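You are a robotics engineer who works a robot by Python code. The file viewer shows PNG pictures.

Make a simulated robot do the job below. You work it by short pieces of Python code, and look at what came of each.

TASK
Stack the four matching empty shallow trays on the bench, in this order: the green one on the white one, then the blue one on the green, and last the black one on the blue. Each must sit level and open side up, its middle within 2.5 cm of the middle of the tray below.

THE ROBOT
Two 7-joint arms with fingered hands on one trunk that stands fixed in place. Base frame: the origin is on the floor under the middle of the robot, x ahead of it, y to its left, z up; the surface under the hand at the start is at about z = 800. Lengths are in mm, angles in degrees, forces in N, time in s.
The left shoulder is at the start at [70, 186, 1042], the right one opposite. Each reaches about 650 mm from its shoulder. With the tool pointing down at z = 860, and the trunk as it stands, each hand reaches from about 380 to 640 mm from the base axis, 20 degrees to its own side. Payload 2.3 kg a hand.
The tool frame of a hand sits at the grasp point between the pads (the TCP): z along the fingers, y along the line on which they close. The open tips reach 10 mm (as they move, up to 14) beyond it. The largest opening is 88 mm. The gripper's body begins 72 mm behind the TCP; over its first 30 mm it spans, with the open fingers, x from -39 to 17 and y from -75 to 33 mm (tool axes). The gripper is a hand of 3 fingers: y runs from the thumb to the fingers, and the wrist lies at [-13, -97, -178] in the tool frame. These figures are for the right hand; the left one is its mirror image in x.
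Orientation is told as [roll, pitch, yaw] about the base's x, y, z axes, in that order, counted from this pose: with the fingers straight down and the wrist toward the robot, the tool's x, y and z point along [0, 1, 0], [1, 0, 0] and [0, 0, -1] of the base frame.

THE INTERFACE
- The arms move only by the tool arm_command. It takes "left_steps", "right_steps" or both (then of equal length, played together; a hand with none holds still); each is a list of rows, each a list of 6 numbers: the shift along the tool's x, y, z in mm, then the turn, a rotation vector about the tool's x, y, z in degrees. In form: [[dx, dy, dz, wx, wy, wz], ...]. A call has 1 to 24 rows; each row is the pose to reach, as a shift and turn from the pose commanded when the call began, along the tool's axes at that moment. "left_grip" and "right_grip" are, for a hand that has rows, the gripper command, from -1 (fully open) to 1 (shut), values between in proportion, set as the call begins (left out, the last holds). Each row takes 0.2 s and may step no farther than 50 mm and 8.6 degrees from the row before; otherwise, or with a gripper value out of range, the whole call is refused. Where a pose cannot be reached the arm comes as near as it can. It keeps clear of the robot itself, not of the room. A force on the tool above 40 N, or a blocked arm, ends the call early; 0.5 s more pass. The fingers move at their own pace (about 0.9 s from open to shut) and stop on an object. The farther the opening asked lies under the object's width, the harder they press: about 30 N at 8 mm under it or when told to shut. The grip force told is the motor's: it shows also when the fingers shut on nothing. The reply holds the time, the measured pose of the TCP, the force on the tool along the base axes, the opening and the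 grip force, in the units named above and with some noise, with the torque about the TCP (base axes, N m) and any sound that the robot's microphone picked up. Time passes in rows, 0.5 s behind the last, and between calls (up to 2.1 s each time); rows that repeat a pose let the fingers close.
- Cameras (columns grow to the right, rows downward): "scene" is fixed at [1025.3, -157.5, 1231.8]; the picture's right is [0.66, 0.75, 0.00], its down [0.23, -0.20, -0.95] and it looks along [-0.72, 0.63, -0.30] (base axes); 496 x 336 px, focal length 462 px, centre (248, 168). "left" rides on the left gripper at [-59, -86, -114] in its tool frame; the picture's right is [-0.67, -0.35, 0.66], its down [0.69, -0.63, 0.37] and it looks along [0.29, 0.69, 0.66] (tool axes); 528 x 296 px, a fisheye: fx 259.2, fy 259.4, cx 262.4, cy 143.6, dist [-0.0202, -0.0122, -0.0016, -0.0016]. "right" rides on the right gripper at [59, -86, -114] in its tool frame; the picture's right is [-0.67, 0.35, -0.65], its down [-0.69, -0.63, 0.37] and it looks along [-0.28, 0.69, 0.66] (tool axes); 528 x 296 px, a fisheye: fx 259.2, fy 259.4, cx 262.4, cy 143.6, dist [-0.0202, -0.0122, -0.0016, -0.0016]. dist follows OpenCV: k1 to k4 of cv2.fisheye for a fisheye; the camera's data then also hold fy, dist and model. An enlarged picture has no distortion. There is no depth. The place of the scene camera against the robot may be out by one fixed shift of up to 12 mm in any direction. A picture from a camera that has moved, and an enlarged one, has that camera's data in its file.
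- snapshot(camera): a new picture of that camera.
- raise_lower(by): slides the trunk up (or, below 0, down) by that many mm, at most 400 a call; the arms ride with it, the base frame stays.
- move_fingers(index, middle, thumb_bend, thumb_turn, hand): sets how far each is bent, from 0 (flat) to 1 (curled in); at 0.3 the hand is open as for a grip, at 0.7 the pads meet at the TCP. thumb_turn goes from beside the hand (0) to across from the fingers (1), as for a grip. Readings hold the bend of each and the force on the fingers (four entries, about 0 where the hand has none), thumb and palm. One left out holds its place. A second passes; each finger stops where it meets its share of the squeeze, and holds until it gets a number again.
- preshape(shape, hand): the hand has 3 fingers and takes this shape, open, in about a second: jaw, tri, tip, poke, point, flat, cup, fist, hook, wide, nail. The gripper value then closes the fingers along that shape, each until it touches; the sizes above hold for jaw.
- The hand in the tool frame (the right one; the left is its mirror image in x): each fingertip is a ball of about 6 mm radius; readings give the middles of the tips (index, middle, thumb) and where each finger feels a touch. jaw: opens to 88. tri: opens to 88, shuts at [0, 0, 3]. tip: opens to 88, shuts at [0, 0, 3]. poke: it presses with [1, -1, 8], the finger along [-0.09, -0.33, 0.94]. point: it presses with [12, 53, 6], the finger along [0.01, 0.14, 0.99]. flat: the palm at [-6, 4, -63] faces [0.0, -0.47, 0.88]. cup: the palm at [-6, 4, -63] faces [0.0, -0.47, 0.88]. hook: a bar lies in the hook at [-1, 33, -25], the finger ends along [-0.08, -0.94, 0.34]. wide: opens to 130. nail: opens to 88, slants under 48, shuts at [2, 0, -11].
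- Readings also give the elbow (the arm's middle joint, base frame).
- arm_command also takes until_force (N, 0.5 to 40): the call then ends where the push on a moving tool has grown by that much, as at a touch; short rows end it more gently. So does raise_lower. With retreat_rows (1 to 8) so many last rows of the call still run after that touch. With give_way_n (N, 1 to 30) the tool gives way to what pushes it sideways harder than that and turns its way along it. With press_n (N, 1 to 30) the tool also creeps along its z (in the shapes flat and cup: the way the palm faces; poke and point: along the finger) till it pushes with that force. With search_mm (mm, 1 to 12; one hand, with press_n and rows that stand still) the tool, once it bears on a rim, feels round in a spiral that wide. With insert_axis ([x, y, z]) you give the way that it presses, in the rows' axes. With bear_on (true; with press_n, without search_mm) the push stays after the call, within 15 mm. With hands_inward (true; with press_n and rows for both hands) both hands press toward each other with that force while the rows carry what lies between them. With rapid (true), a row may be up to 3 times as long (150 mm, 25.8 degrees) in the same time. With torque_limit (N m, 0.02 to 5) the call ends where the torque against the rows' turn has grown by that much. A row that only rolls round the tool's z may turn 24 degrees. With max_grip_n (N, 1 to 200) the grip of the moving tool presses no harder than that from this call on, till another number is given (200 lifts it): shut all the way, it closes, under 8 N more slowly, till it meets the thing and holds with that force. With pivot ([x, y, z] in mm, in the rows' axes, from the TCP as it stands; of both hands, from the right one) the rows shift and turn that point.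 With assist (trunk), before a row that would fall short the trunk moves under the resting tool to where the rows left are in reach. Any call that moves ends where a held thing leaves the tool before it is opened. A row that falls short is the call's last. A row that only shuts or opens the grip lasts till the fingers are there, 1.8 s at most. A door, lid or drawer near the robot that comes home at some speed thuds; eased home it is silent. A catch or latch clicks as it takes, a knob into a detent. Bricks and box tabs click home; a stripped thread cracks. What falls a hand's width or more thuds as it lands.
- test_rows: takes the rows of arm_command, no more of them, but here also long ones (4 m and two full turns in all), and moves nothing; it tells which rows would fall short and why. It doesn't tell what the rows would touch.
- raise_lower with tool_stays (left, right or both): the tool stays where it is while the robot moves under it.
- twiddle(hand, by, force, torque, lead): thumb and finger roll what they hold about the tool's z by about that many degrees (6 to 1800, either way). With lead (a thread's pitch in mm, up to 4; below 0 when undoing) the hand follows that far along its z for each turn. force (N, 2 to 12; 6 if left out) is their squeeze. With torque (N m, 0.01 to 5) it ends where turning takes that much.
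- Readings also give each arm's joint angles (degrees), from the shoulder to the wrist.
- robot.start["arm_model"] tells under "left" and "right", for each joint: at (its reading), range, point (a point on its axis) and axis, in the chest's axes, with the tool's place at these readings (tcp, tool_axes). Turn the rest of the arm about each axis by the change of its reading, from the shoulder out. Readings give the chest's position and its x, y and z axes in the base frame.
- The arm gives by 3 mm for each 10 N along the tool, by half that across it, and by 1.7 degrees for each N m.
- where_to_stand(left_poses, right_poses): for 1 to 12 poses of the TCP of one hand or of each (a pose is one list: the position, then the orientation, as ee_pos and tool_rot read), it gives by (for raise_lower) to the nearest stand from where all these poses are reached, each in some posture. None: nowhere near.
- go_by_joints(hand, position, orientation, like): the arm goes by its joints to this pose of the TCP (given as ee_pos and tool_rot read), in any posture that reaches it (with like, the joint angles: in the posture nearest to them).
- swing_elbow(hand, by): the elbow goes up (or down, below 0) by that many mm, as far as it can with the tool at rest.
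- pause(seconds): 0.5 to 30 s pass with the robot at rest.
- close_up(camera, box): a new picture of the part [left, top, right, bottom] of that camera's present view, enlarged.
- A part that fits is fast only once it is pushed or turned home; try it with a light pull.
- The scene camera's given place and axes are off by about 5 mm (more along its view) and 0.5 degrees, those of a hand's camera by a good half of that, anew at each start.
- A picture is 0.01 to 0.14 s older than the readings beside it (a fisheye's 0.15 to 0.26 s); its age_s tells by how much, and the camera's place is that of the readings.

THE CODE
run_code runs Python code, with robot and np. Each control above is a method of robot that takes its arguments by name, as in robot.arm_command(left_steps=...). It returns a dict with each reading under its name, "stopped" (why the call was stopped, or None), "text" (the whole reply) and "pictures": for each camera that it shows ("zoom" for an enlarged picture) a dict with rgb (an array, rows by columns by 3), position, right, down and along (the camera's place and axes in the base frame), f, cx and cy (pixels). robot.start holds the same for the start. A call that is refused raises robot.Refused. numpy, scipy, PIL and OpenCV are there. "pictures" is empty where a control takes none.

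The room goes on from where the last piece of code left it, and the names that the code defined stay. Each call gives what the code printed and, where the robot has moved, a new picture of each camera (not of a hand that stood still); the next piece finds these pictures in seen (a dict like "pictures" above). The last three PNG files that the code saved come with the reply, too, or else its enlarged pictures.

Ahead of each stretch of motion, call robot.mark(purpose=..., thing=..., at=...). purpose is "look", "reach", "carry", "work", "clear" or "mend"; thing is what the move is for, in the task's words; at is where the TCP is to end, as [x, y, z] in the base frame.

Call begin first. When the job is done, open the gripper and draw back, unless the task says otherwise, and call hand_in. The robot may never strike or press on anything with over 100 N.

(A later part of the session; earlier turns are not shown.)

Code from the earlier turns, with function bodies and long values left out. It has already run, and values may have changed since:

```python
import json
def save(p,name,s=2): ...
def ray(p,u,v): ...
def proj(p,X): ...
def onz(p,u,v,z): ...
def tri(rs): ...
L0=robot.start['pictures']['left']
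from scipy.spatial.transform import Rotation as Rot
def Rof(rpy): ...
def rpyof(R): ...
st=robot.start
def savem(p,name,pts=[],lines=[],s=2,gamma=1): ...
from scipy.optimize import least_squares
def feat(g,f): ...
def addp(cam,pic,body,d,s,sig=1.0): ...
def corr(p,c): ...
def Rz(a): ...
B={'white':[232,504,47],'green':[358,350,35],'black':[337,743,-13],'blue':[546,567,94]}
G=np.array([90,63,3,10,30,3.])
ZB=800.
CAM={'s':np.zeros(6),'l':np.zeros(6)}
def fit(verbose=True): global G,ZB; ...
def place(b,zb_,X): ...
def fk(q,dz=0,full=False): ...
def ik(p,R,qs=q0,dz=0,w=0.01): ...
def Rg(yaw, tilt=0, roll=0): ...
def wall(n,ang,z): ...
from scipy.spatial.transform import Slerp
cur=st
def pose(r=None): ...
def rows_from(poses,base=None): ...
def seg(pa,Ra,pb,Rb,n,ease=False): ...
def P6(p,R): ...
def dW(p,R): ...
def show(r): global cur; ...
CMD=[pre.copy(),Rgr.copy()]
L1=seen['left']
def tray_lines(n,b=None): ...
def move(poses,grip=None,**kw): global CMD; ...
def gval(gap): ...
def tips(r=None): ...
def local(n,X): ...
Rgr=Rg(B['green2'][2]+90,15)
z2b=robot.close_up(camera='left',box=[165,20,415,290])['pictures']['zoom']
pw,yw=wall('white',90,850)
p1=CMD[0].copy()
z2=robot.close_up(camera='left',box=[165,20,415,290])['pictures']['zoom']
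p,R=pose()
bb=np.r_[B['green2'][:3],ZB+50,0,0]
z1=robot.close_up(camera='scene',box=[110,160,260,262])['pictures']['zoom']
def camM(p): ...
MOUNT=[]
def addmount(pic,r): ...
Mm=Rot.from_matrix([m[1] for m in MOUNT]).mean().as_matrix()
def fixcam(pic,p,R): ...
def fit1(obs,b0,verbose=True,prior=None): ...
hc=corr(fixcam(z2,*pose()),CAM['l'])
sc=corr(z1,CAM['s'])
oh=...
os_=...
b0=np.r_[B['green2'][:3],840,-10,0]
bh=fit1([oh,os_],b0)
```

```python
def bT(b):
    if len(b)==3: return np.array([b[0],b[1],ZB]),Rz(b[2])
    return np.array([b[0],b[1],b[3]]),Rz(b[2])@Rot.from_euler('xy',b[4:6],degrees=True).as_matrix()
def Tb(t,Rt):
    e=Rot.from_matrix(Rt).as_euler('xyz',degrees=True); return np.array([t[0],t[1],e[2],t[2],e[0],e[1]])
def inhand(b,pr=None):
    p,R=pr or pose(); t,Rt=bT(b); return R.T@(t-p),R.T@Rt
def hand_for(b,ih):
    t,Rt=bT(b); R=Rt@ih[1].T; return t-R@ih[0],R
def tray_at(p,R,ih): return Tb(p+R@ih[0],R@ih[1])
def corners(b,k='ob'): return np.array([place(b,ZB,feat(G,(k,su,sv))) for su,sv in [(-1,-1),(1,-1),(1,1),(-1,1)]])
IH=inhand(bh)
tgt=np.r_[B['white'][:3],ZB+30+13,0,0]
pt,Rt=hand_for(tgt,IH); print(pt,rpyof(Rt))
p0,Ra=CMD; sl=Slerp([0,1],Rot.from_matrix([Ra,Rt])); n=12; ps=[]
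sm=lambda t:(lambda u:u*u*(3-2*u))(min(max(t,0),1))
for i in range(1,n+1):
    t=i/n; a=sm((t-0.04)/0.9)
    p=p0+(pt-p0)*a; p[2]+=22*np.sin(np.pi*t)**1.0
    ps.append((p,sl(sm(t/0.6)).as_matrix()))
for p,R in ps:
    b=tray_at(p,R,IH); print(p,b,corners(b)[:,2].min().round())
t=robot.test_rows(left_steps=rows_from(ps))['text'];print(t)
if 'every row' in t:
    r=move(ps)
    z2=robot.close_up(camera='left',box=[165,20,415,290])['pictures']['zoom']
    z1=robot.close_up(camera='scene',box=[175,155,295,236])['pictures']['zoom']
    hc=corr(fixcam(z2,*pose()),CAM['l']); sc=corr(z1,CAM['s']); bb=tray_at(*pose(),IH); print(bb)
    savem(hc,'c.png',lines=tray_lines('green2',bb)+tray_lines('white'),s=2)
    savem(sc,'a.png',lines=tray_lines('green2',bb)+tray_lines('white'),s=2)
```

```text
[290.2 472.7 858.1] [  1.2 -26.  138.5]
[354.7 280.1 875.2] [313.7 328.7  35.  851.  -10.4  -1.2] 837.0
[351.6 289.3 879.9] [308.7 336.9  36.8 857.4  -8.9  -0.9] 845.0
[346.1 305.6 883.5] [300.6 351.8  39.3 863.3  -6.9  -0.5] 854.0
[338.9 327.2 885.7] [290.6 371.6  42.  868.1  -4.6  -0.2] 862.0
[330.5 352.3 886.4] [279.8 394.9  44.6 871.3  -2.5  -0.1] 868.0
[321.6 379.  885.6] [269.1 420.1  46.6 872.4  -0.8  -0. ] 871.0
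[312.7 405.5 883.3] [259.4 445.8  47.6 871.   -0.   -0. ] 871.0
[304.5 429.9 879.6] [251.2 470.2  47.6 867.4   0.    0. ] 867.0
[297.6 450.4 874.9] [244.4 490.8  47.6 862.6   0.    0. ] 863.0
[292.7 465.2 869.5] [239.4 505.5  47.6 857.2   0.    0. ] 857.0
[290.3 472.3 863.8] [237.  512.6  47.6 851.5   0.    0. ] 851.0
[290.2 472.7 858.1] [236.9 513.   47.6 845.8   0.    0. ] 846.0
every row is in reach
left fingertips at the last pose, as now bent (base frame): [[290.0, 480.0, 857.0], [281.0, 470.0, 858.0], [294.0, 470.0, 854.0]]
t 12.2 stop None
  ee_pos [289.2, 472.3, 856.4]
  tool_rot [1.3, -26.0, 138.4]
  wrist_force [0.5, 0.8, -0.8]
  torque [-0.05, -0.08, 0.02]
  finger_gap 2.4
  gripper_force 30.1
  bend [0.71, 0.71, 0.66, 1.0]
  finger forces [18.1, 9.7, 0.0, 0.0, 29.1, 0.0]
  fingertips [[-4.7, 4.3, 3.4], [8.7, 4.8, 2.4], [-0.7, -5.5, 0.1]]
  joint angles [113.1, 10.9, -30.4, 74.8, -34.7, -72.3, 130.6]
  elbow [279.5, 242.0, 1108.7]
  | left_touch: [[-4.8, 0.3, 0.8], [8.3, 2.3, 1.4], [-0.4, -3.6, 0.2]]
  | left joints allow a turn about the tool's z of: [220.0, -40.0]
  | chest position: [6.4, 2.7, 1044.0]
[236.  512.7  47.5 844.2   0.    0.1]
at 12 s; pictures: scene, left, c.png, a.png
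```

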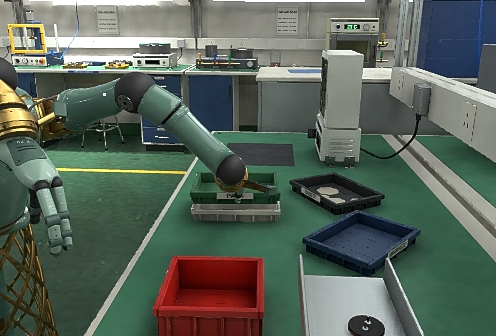

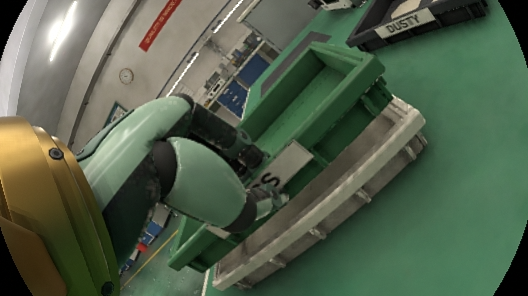

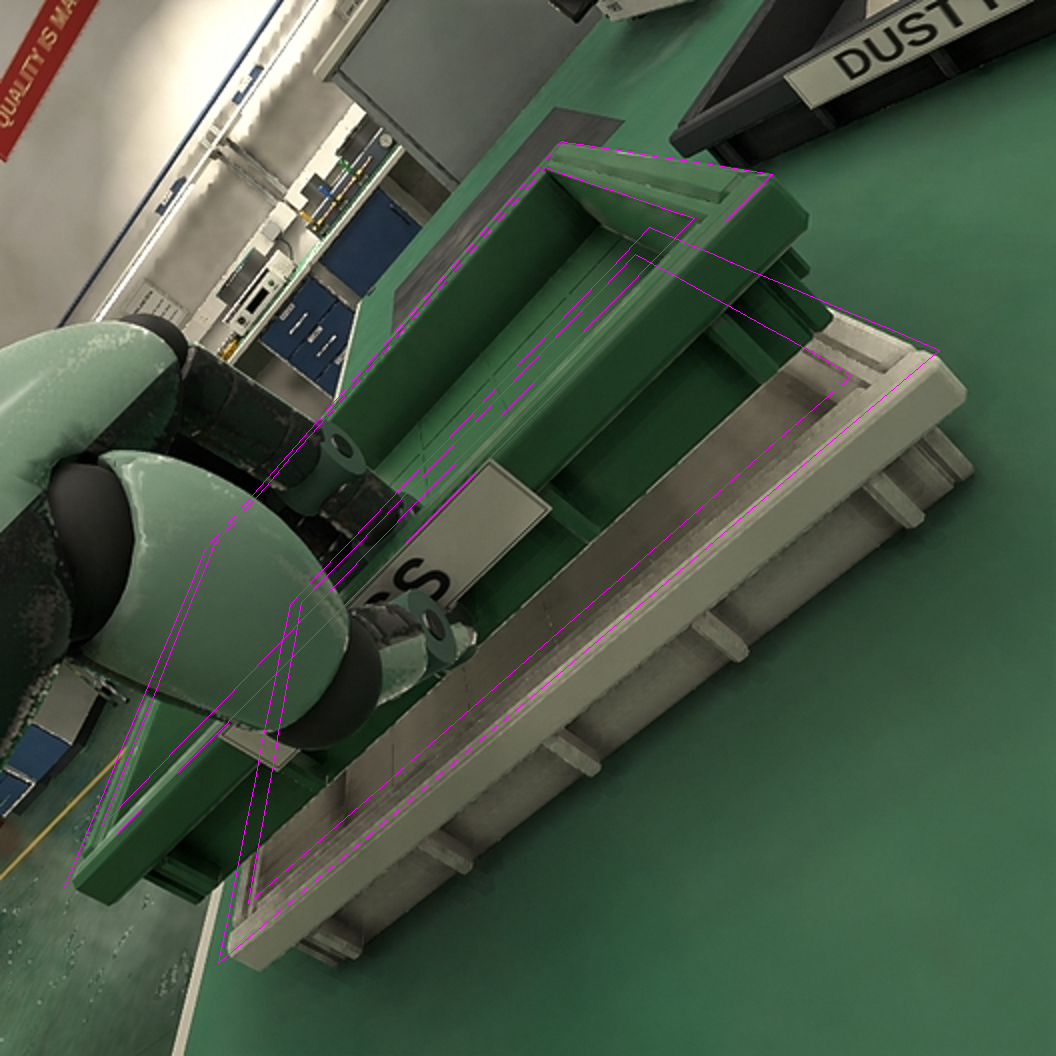

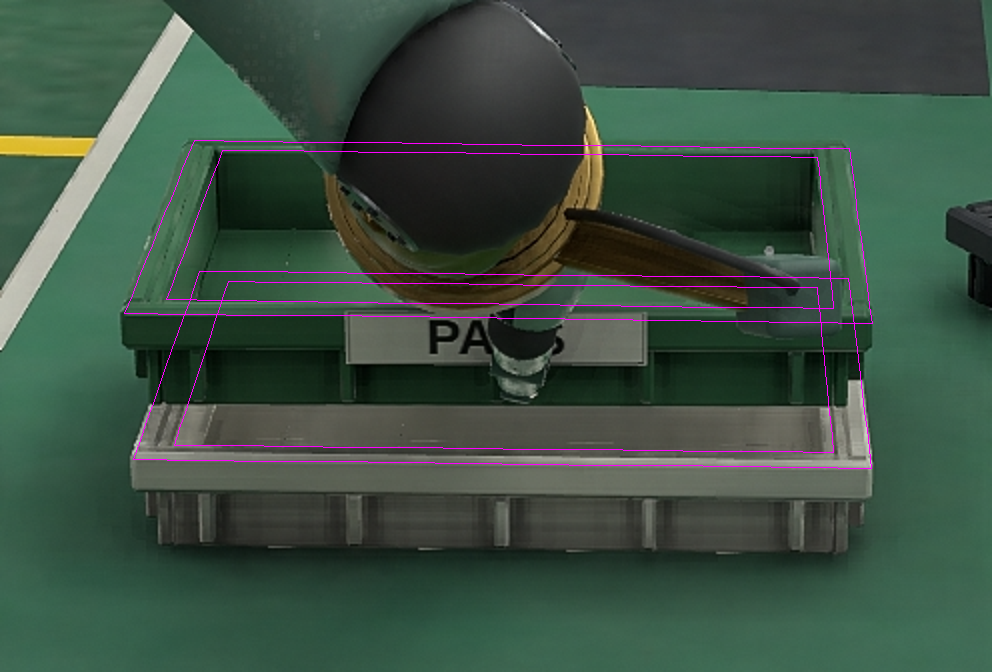

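```python
ohg=(hc,oh[1],2,1.5)
ohw=(hc,{('ob',1,-1):(972,472),('ob',-1,-1):(338,964),('ot',1,-1):(930,352),('ot',-1,-1):(229,950),('it',1,-1):(860,384),('it',-1,-1):(254,910)},2,1.5)
osg=(sc,{('ob',-1,-1):(149,403),('ob',1,-1):(845,406),('ot',-1,-1):(121,312),('ot',1,-1):(872,318),('it',-1,1):(217,153),('it',1,1):(816,152),('if',-1,1):(219,229),('if',1,1):(813,231)},2,1)
osw=(sc,{('ob',-1,-1):(159,544),('ob',1,-1):(846,552),('ot',-1,-1):(131,458),('ot',1,-1):(872,467)},2,1)
bw0=np.r_[B['white'][:3],ZB,0,0]; pr=np.array([20,20,5,20,.2,.2])
g1=fit1([ohg],bb,False); w1=fit1([ohw],bw0,True,pr); print('hand',g1,w1)
g2=fit1([osg],bb,False); w2=fit1([osw],bw0,False,np.array([20,20,5,1,.2,.2])); print('scene',g2,w2)
g3=fit1([ohg,osg],bb,False); w3=fit1([ohw,osw],bw0,False,pr); print('both',g3,w3)
for g,w in [(g1,w1),(g2,w2),(g3,w3)]: print((bT(g)[0]-bT(w)[0])@Rz(w[2]),g[2]-w[2])
```

```text
('ob', 1, -1) [ 0.6 -0.6]
    ('ob', -1, -1) [-1.5  1.2]
    ('ot', 1, -1) [4.1 4.2]
    ('ot', -1, -1) [-0.   3.5]
    ('it', 1, -1) [-3.1 -0.1]
    ('it', -1, -1) [ 2.  -5.7]
hand [235.7 513.5  47.2 842.8  -0.2  -0.2] [235.  514.6  47.3 800.    0.    0. ]
scene [239.5 508.7  47.7 846.7  -0.2  -0.4] [237.  512.4  47.7 803.4  -0.    0. ]
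both [234.9 513.   47.7 843.9   0.1  -0.2] [235.9 514.3  46.8 801.7   0.   -0.1]
[-0.3 -1.3 42.8] -0.08530439347349272
[-1.1 -4.3 43.3] 0.02671516555265896
[-1.7 -0.2 42.2] 0.8161150222655422
at 12 s; pictures: none, as the robot has not moved
```

```python
d=Rz(47.6)@np.array([0.8,1.3,0]); p1=CMD[0]+d; Rc=CMD[1]
r=move([(p1+[0,0,-z],Rc) for z in (4,8,10.5,12.5,14,15.5)],until_force=2.5)
z2=robot.close_up(camera='left',box=[165,20,415,290])['pictures']['zoom']
z1=robot.close_up(camera='scene',box=[175,155,295,236])['pictures']['zoom']
savem(z2,'c.png');savem(z1,'a.png'); print(tray_at(*pose(),IH))
```

```text
t 14.0 stop stopped in row 6 (left hand): the force on the tool changed by as much as was asked; the commanded pose now lies on the row's line, as far along as the tool got
  ee_pos [290.7, 474.3, 843.7]
  tool_rot [1.3, -26.0, 138.4]
  wrist_force [-0.7, 0.0, -0.8]
  torque [-0.08, -0.1, 0.05]
  finger_gap 2.2
  gripper_force 30.2
  bend [0.71, 0.71, 0.67, 1.0]
  finger forces [18.0, 9.8, 0.0, 0.1, 28.9, 0.1]
  fingertips [[-4.7, 4.3, 3.4], [9.2, 5.0, 2.4], [-0.1, -5.5, 0.8]]
  joint angles [110.2, 11.7, -29.9, 72.7, -34.1, -71.8, 131.1]
  elbow [286.0, 244.1, 1100.1]
  | left_touch: [[-5.4, 0.6, 0.9], [8.8, 1.6, 0.7], [-0.5, -3.5, 0.8]]
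  | left joints allow a turn about the tool's z of: [70.0, -40.0]
  | chest position: [6.2, 2.4, 1043.9]
  | stopped in row 6 (left hand): the force on the tool changed by as much as was asked; the commanded pose now lies on the row's line, as far along as the tool got
[237.5 514.7  47.5 831.5   0.    0.1]
at 14 s; pictures: scene, left, c.png, a.png
```

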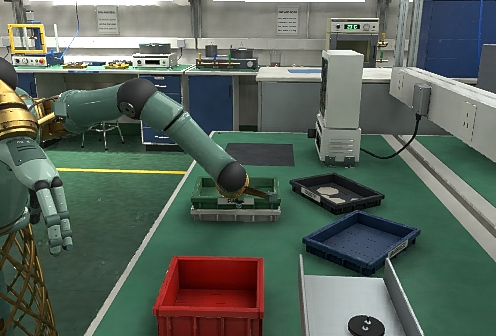

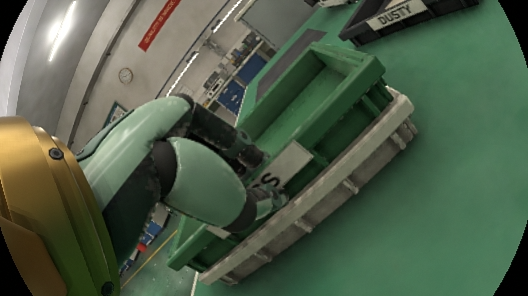

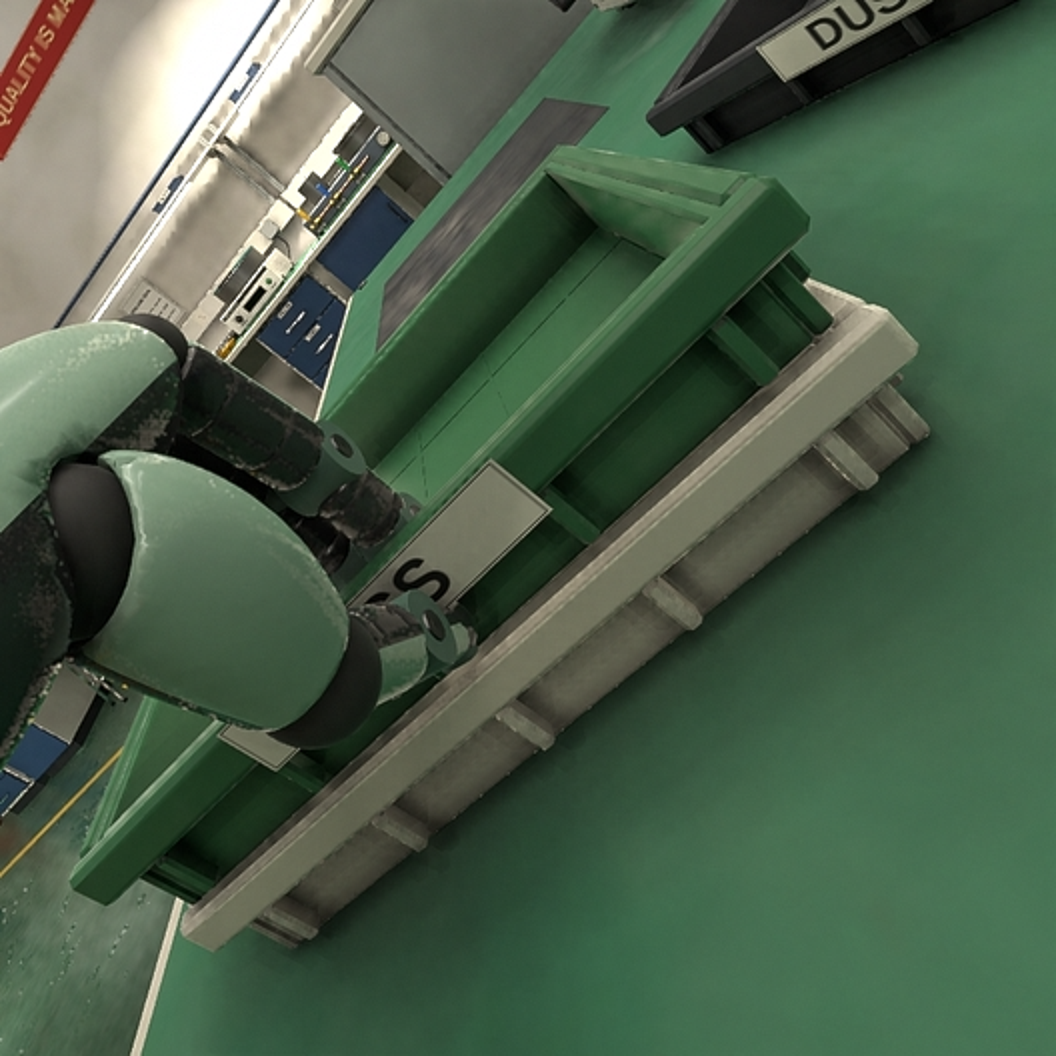

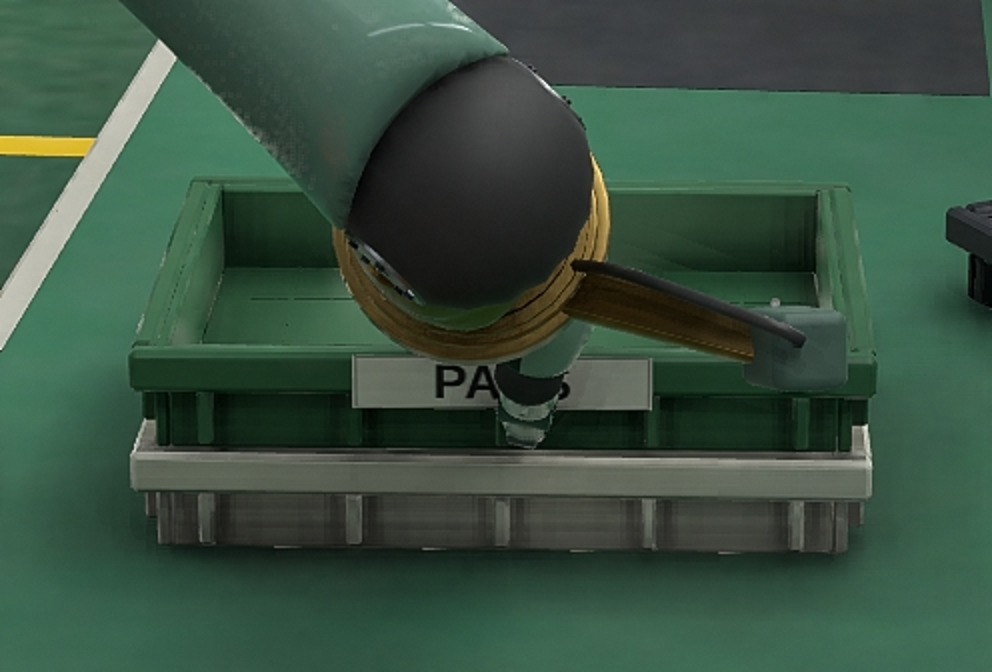

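```python
p1,Rc=CMD[0].copy(),CMD[1].copy()
robot.mark(purpose='clear',thing='green tray',at=list(map(float,p1+[0,0,52])))
r=move([(p1+[0,0,z],Rc) for z in (0,0.5,2,4,14,32,52)],gval(34))
z2=robot.close_up(camera='left',box=[215,20,465,290])['pictures']['zoom']
z1=robot.close_up(camera='scene',box=[175,155,295,236])['pictures']['zoom']
hc=corr(fixcam(z2,*pose()),CAM['l']); sc=corr(z1,CAM['s']); bg=np.r_[B['white'][:3],ZB+29.5,0,0]
savem(hc,'c.png',lines=tray_lines('green2',bg));savem(sc,'a.png',lines=tray_lines('green2',bg))
savem(corr(seen['scene'],CAM['s']),'b.png',lines=tray_lines('blue')+tray_lines('black'))
```

```text
t 17.0 stop None
  ee_pos [292.2, 473.3, 896.1]
  tool_rot [1.3, -26.1, 138.4]
  wrist_force [0.2, -0.1, -0.7]
  torque [0.03, -0.05, 0.02]
  finger_gap 32.9
  gripper_force 0.1
  bend [0.55, 0.55, 0.55, 1.0]
  finger forces [0.0, 0.0, 0.0, 0.0, 0.0, 0.0]
  fingertips [[-6.0, 23.0, 2.5], [9.7, 23.1, 3.2], [0.4, -24.1, 2.7]]
  joint angles [118.9, 9.3, -33.1, 75.9, -34.7, -75.1, 126.1]
  elbow [274.5, 236.6, 1134.3]
  | left joints allow a turn about the tool's z of: [100.0, -40.0]
  | chest position: [6.2, 2.3, 1044.0]
at 17 s; pictures: scene, left, c.png, a.png, b.png
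```

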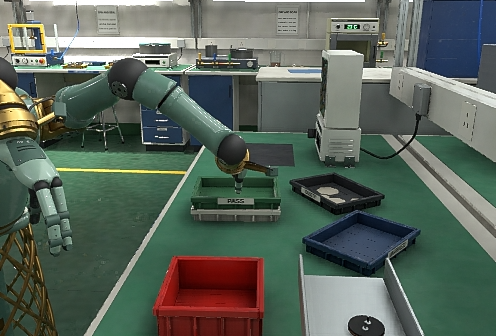

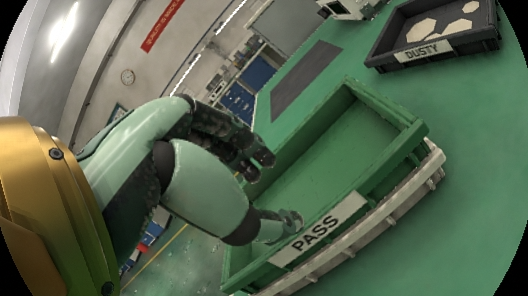

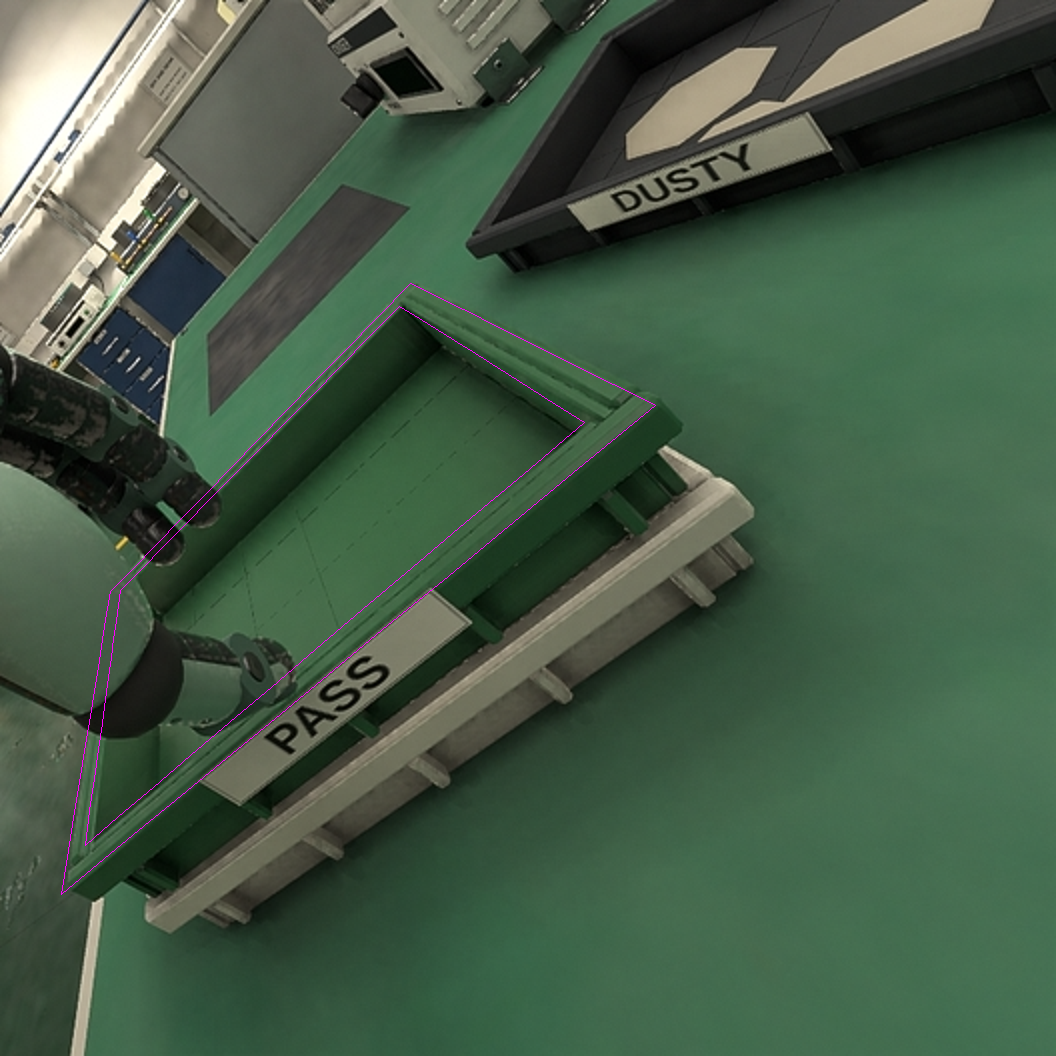

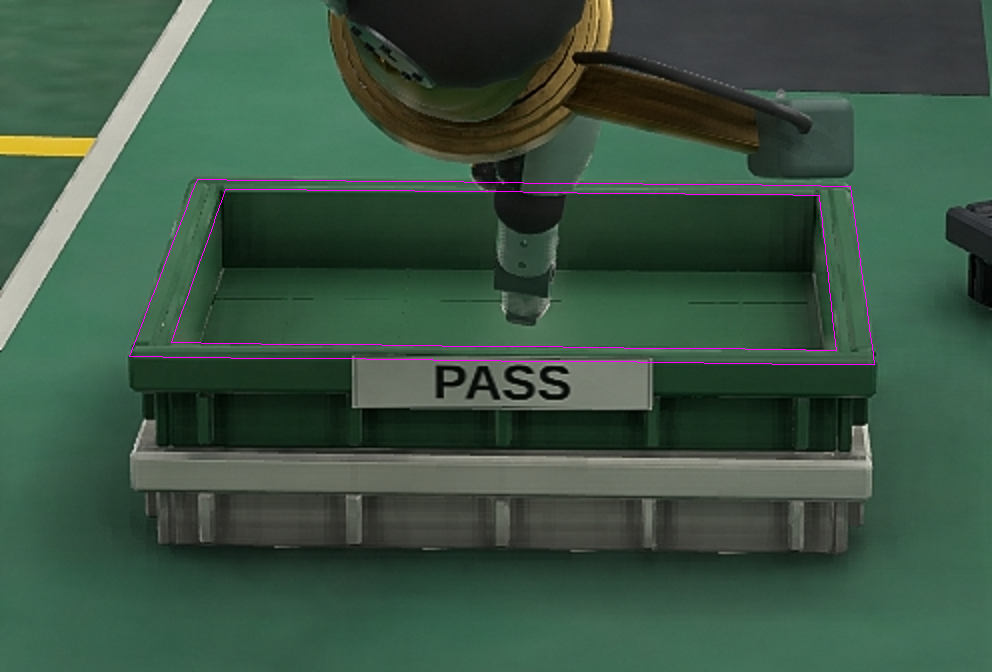

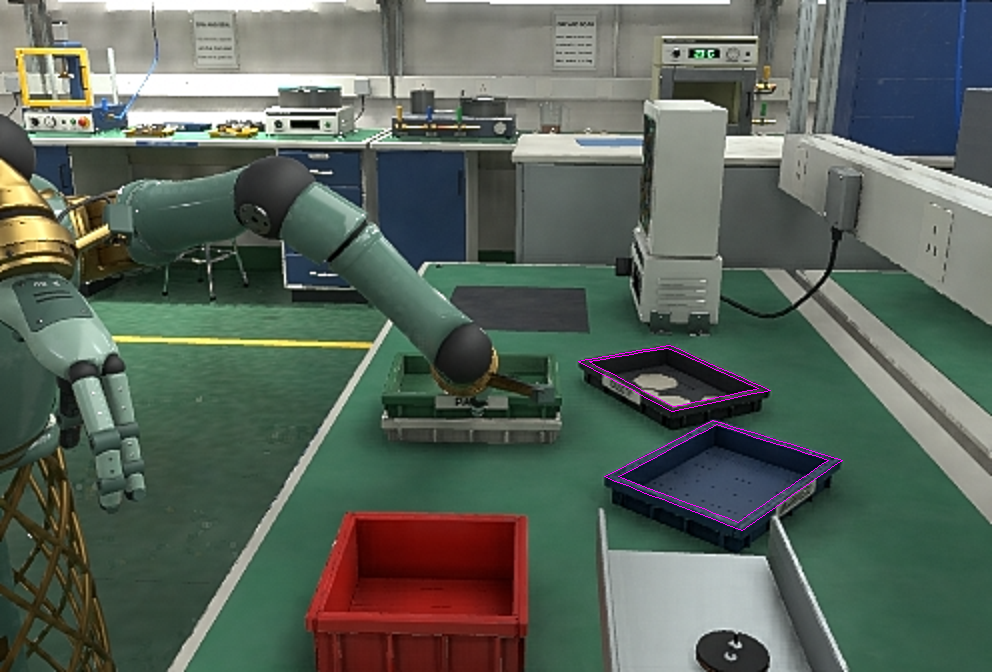

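```python
def ikpath(ps,q,dz=0):
    out=[]
    for p,R in ps:
        q,e=ik(p,R,q,dz,w=0.03); out.append((q,e))
    return out
pb=place(B['blue'],ZB,np.array([-9,68,17.5])); Rb=Rg(B['blue'][2]-90,20,14); print(pb,dW(pb,Rb))
hov=pb+[0,0,45+70]
def trap(t,a=0.2):
    v=1/(1-a)
    return v*t*t/(2*a) if t<a else (1-v*(1-t)**2/(2*a) if t>1-a else v*(t-a/2))
def glide(pa,Ra,pb,Rb,n,arc=0,a=0.2):
    s=Slerp([0,1],Rot.from_matrix([Ra,Rb])); out=[]
    for i in range(1,n+1):
        t=min(1,trap(i/n,a)); out.append((pa+(pb-pa)*t+[0,0,arc*np.sin(np.pi*t)],s(t).as_matrix()))
    return out
ps=glide(*CMD,hov,Rb,20,arc=10,a=0.15)
for (p,R),(q,e) in zip(ps,ikpath(ps,np.array(cur['left_joint angles']))): print(p,rpyof(R),q.round(),round(e,1))
print(robot.test_rows(left_steps=rows_from(ps))['text'])
print(robot.test_rows(left_steps=rows_from(ps+[(pb+[0,0,70],Rb)]))['text'])
```

```text
[478.6 562.8 820.3] 430.52858285438936
[292.5 475.2 896.4] [  1.4 -26.1 137. ] [118.  10. -33.  74. -35. -75. 125.] 0.0
[298.1 477.8 898.5] [  1.9 -26.4 132.9] [119.   9. -33.  76. -37. -72. 124.] 0.0
[307.3 482.1 901.9] [  2.7 -26.9 126.1] [121.   7. -33.  79. -41. -67. 122.] 0.0
[318.3 487.3 906. ] [  3.8 -27.4 117.8] [122.   5. -34.  83. -45. -61. 121.] 0.0
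[329.4 492.5 909.9] [  4.9 -27.7 109.5] [124.   4. -35.  87. -50. -54. 121.] 0.0
[340.4 497.7 913.6] [  6.1 -27.8 101.1] [125.   2. -36.  91. -56. -47. 120.] 0.0
[351.5 502.9 917. ] [  7.3 -27.8  92.8] [126.   1. -38.  94. -62. -39. 121.] 0.0
[362.5 508.1 920.2] [  8.5 -27.7  84.5] [126.  -0. -41.  96. -69. -30. 123.] 0.0
[373.6 513.4 923. ] [  9.6 -27.4  76.1] [125.  -2. -46.  98. -78. -20. 129.] 0.0
[384.7 518.6 925.5] [ 10.7 -26.9  67.9] [ 129.    2.  -44.   99. -103.  -20.  144.] 0.1
[395.7 523.8 927.6] [ 11.7 -26.3  59.6] [ 135.   10.  -39.   99. -123.  -23.  149.] 0.0
[406.8 529.  929.5] [ 12.6 -25.7  51.5] [ 140.   18.  -36.   98. -137.  -25.  149.] 0.0
[417.8 534.2 931. ] [ 13.3 -24.9  43.4] [ 144.   25.  -34.   95. -149.  -23.  147.] 0.0
[428.9 539.4 932.2] [ 13.9 -24.   35.3] [ 147.   33.  -31.   91. -160.  -19.  143.] 0.0
[439.9 544.6 933.1] [ 14.4 -23.   27.3] [ 152.   42.  -26.   85. -161.  -14.  127.] 0.0
[451.  549.8 933.9] [ 14.7 -22.   19.4] [ 152.   49.  -22.   77. -161.   -5.  115.] 0.0
[462.  555.  934.5] [ 14.9 -21.   11.6] [ 148.   54.  -16.   66. -161.    8.  107.] 0.0
[471.2 559.4 934.9] [ 14.9 -20.1   5.1] [ 139.   56.   -9.   53. -161.   20.  103.] 0.0
[476.8 562.  935.2] [ 14.9 -19.6   1.2] [ 131.   57.   -4.   42. -160.   29.  101.] 0.0
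[478.6 562.8 935.3] [ 14.9 -19.4  -0.1] [ 127.   56.   -2.   38. -159.   33.  101.] 0.0
every row is in reach
left fingertips at the last pose, as now bent (base frame): [[500.0, 558.0, 940.0], [499.0, 572.0, 944.0], [456.0, 564.0, 926.0]]
every row is in reach
left fingertips at the last pose, as now bent (base frame): [[501.0, 558.0, 895.0], [499.0, 572.0, 899.0], [456.0, 564.0, 881.0]]
at 17 s; pictures: scene
```

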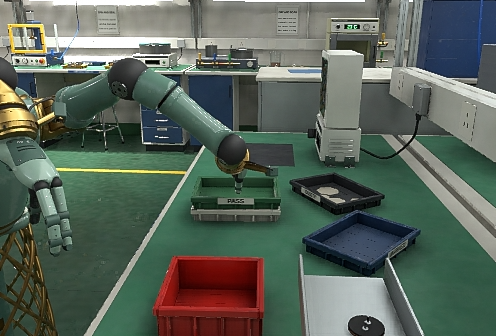

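```python
robot.mark(purpose='reach',thing='blue tray',at=list(map(float,pb)))
r=move(ps,gval(28))
if r['stopped'] is None and np.linalg.norm(pose()[0]-hov)<6:
    r=robot.raise_lower(by=-70); show(r); CMD[0]=CMD[0]+[0,0,-70]
z2=robot.close_up(camera='left',box=[180,20,450,290])['pictures']['zoom']
z1=robot.close_up(camera='scene',box=[230,140,430,275])['pictures']['zoom']
hc=corr(fixcam(z2,*pose()),CAM['l']); sc=corr(z1,CAM['s'])
savem(hc,'c.png',lines=tray_lines('blue'));savem(sc,'a.png',lines=tray_lines('blue'),pts=tips(),s=3)
```

```text
t 22.1 stop None
  ee_pos [478.1, 564.8, 936.4]
  tool_rot [14.9, -19.4, 0.0]
  wrist_force [0.3, -0.1, -0.2]
  torque [0.01, 0.01, -0.01]
  finger_gap 26.3
  gripper_force 0.0
  bend [0.57, 0.57, 0.58, 1.0]
  finger forces [0.1, 0.0, 0.0, 0.0, 0.0, 0.1]
  fingertips [[-4.6, 20.6, 2.4], [9.0, 20.5, 4.3], [-0.2, -19.3, 2.9]]
  joint angles [133.2, 56.1, -7.1, 43.5, -156.3, 30.4, 98.5]
  elbow [177.5, 377.2, 1108.6]
  | left joints allow a turn about the tool's z of: [10.0, -50.0]
  | chest position: [5.0, 4.0, 1041.6]
t 23.5 stop None
  ee_pos [476.9, 563.4, 868.0]
  tool_rot [14.7, -19.4, 0.1]
  wrist_force [-0.6, 0.1, 1.6]
  torque [0.01, 0.01, 0.0]
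  finger_gap 26.3
  gripper_force 0.1
  bend [0.57, 0.57, 0.58, 1.0]
  finger forces [0.0, 0.0, 0.1, 0.0, 0.1, 0.1]
  fingertips [[-4.6, 20.6, 2.4], [9.0, 20.5, 4.3], [-0.2, -19.3, 2.9]]
  joint angles [133.1, 56.6, -5.8, 43.6, -158.3, 30.0, 99.4]
  elbow [175.1, 377.2, 1042.1]
  | chest position: [4.5, 2.8, 974.7]
at 24 s; pictures: scene, right, left, c.png, a.png
```

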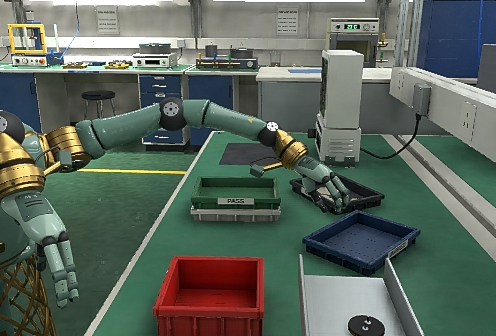

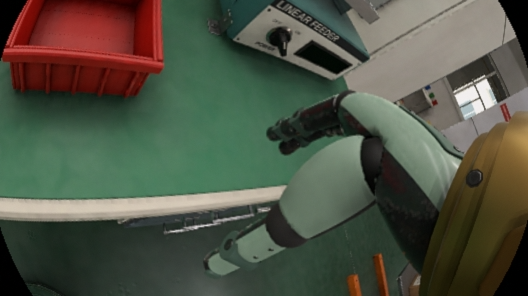

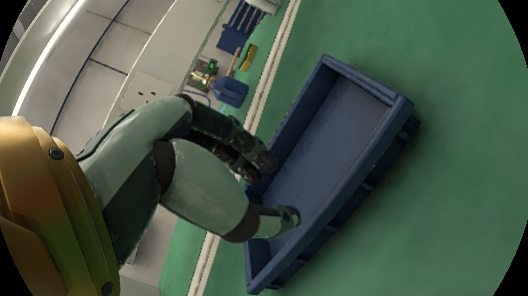

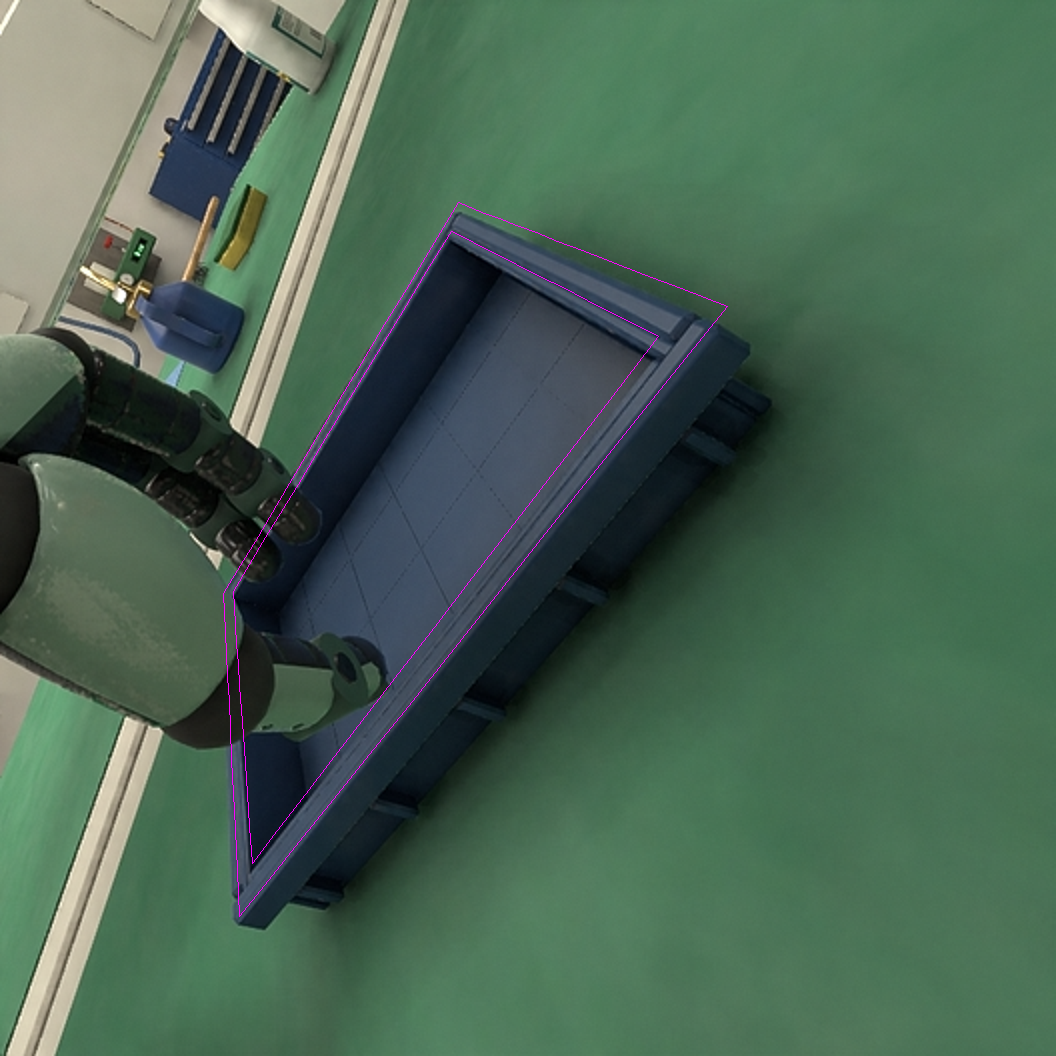

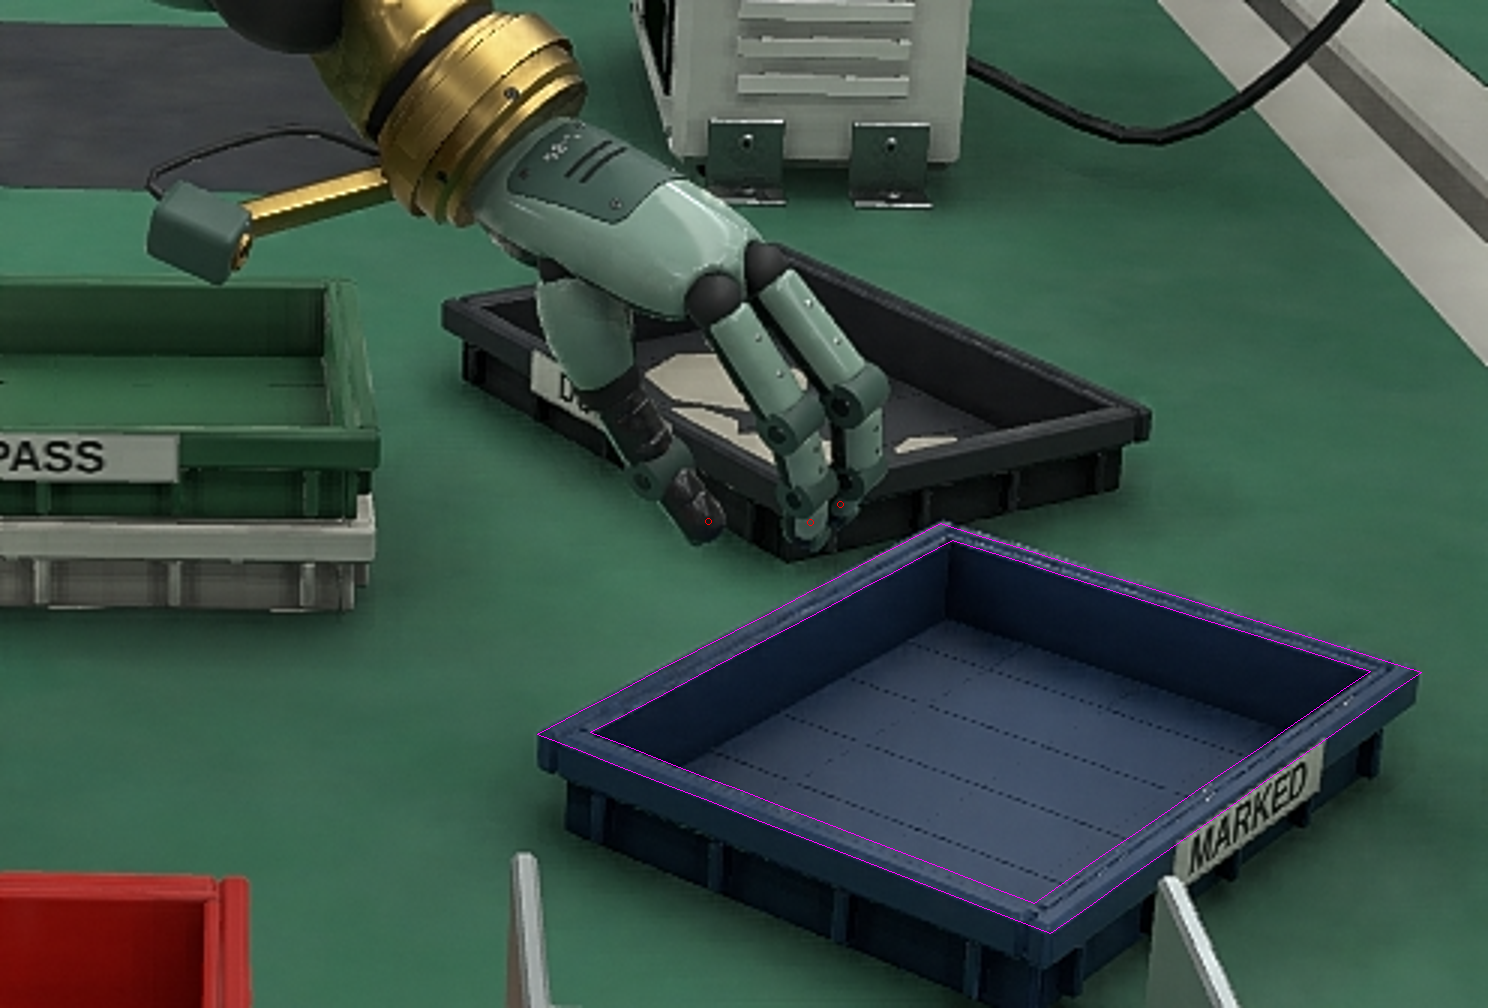

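```python
ob=(hc,{('it',-1,-1):(449,240),('if',-1,-1):(501,272),('it',-1,1):(661,358),('ot',-1,1):(716,318),('ob',-1,1):(771,405),('ob',1,1):(327,909),('it',1,1):(250,872),('ot',1,1):(236,917),('ot',-1,-1):(458,212)},2,1.5)
bb0=np.r_[B['blue'][:3],ZB,0,0]
b1=fit1([ob],bb0,True,np.array([20,20,5,20,.2,.2])); print(bb0,b1, pose()[0]-CMD[0])
p,R=pose(); print(R.T@(z2['position']-p))
savem(hc,'c.png',lines=tray_lines('blue',b1))
pb=place(np.r_[b1[:4],0,0],ZB,np.array([-9,68,17.5]));print(pb)
# way back, with the tray assumed at 26 degrees in the hand
IHb=inhand(np.r_[b1[:4],0,0],(pb+[0,0,-3],Rg(b1[2]-90,26,14)))
pt,Rt=hand_for(np.r_[B['white'][:3]+[0,0,180],ZB+59+13,0,0],IHb);print(pt,rpyof(Rt))
lift=pb+[-10,-10,70]
back=[(pb,Rb),(lift,Rg(b1[2]-90,26,14))]+glide(lift,Rg(b1[2]-90,26,14),pt,Rt,20,arc=15,a=0.15)
print(robot.test_rows(left_steps=rows_from(back))['text'])
```

```text
('it', -1, -1) [0.3 0.4]
    ('if', -1, -1) [ 0.6 -0. ]
    ('it', -1, 1) [-4.1 -0.8]
    ('ot', -1, 1) [2.3 5.4]
    ('ob', -1, 1) [ 0.6 -0.3]
    ('ob', 1, 1) [-0.3 -0.2]
    ('it', 1, 1) [ 0.  -0.3]
    ('ot', 1, 1) [0.9 3.7]
    ('ot', -1, -1) [-0.6  0.1]
[545.6 577.6  94.9 802.8   0.    0. ] [545.  581.   94.6 801.6  -0.   -0. ] [-1.7  0.6  2.7]
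[ -59.5  -85.9 -114.7]
[477.9 566.5 819.1]
[293.2 473.8 889.3] [ 15.5 -25.2 130.9]
every row is in reach
left fingertips at the last pose, as now bent (base frame): [[282.0, 492.0, 895.0], [273.0, 482.0, 897.0], [303.0, 461.0, 879.0]]
at 24 s; pictures: scene, c.png
```

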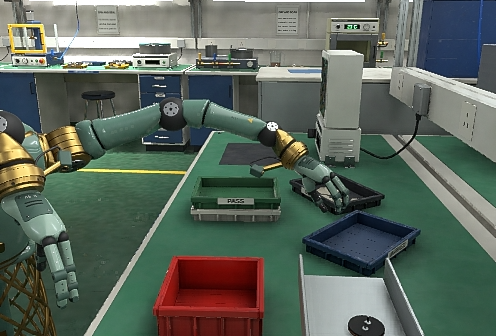

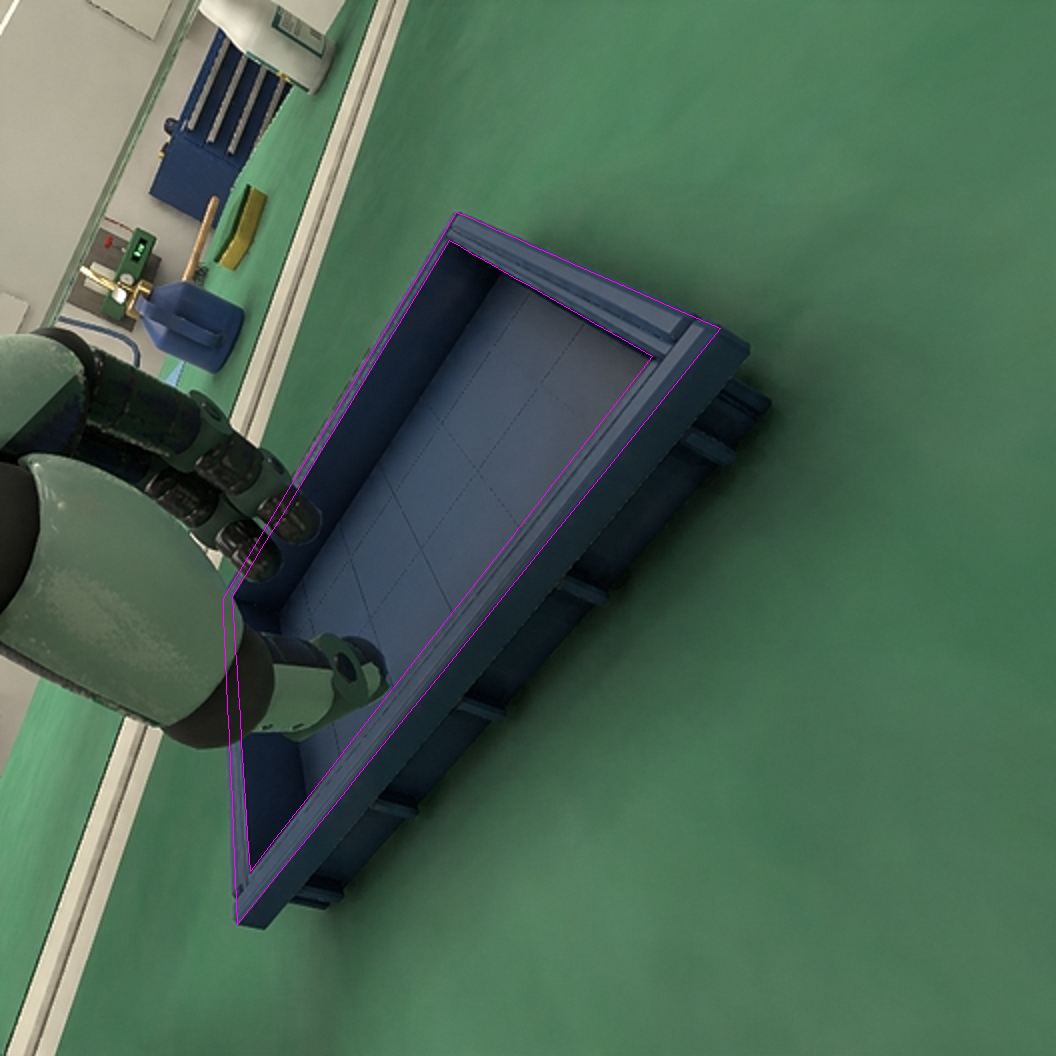

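```python
import re
def cmd_off():
    t=robot.test_rows(left_steps=[[0,0,0,0,0,0]])['text']
    a=np.array(json.loads(re.search(r'base frame\): (\[\[.*\]\])',t).group(1)))
    e=np.array([CMD[0]+CMD[1]@np.array(x) for x in cur['left_fingertips']])
    return (a-e).mean(0)
o=cmd_off(); print(o); CMD[0]=CMD[0]+o
pb=pb+[0,0,0.3]; p0=CMD[0].copy()
ps=[(np.r_[p0[:2]+(pb-p0)[:2]*a,p0[2]+(pb-p0)[2]*b],Rb) for a,b in [(0.5,0.12),(1,0.38),(1,0.66),(1,0.88),(1,1)]]
r=move(ps); B['blue']=b1[:3]; print(local('blue',tips()))
z2=robot.close_up(camera='left',box=[180,20,450,290])['pictures']['zoom']
hc=corr(fixcam(z2,*pose()),CAM['l']); savem(hc,'c.png',lines=tray_lines('blue',b1))
z1=robot.close_up(camera='scene',box=[230,150,430,285])['pictures']['zoom'];savem(z1,'a.png')
```

```text
[-1.4  0.7  0.9]
t 25.0 stop None
  ee_pos [478.1, 567.0, 820.9]
  tool_rot [14.8, -19.3, 0.1]
  wrist_force [-0.7, 0.5, -1.3]
  torque [0.01, -0.01, -0.01]
  finger_gap 26.3
  gripper_force 0.0
  bend [0.57, 0.57, 0.58, 1.0]
  finger forces [0.0, 0.1, 0.0, 0.1, 0.0, 0.0]
  fingertips [[-4.6, 20.6, 2.4], [9.0, 20.5, 4.3], [-0.2, -19.3, 2.9]]
  joint angles [119.7, 57.3, -2.8, 40.3, -140.2, 29.4, 85.4]
  elbow [186.7, 377.0, 1014.7]
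  | left joints allow a turn about the tool's z of: [0.0, -100.0]
  | chest position: [4.8, 3.8, 975.3]
[[-14.   47.6  21.6]
 [ -0.3  47.1  23.2]
 [ -6.6  85.    9.1]]
at 25 s; pictures: scene, left, c.png, a.png
```

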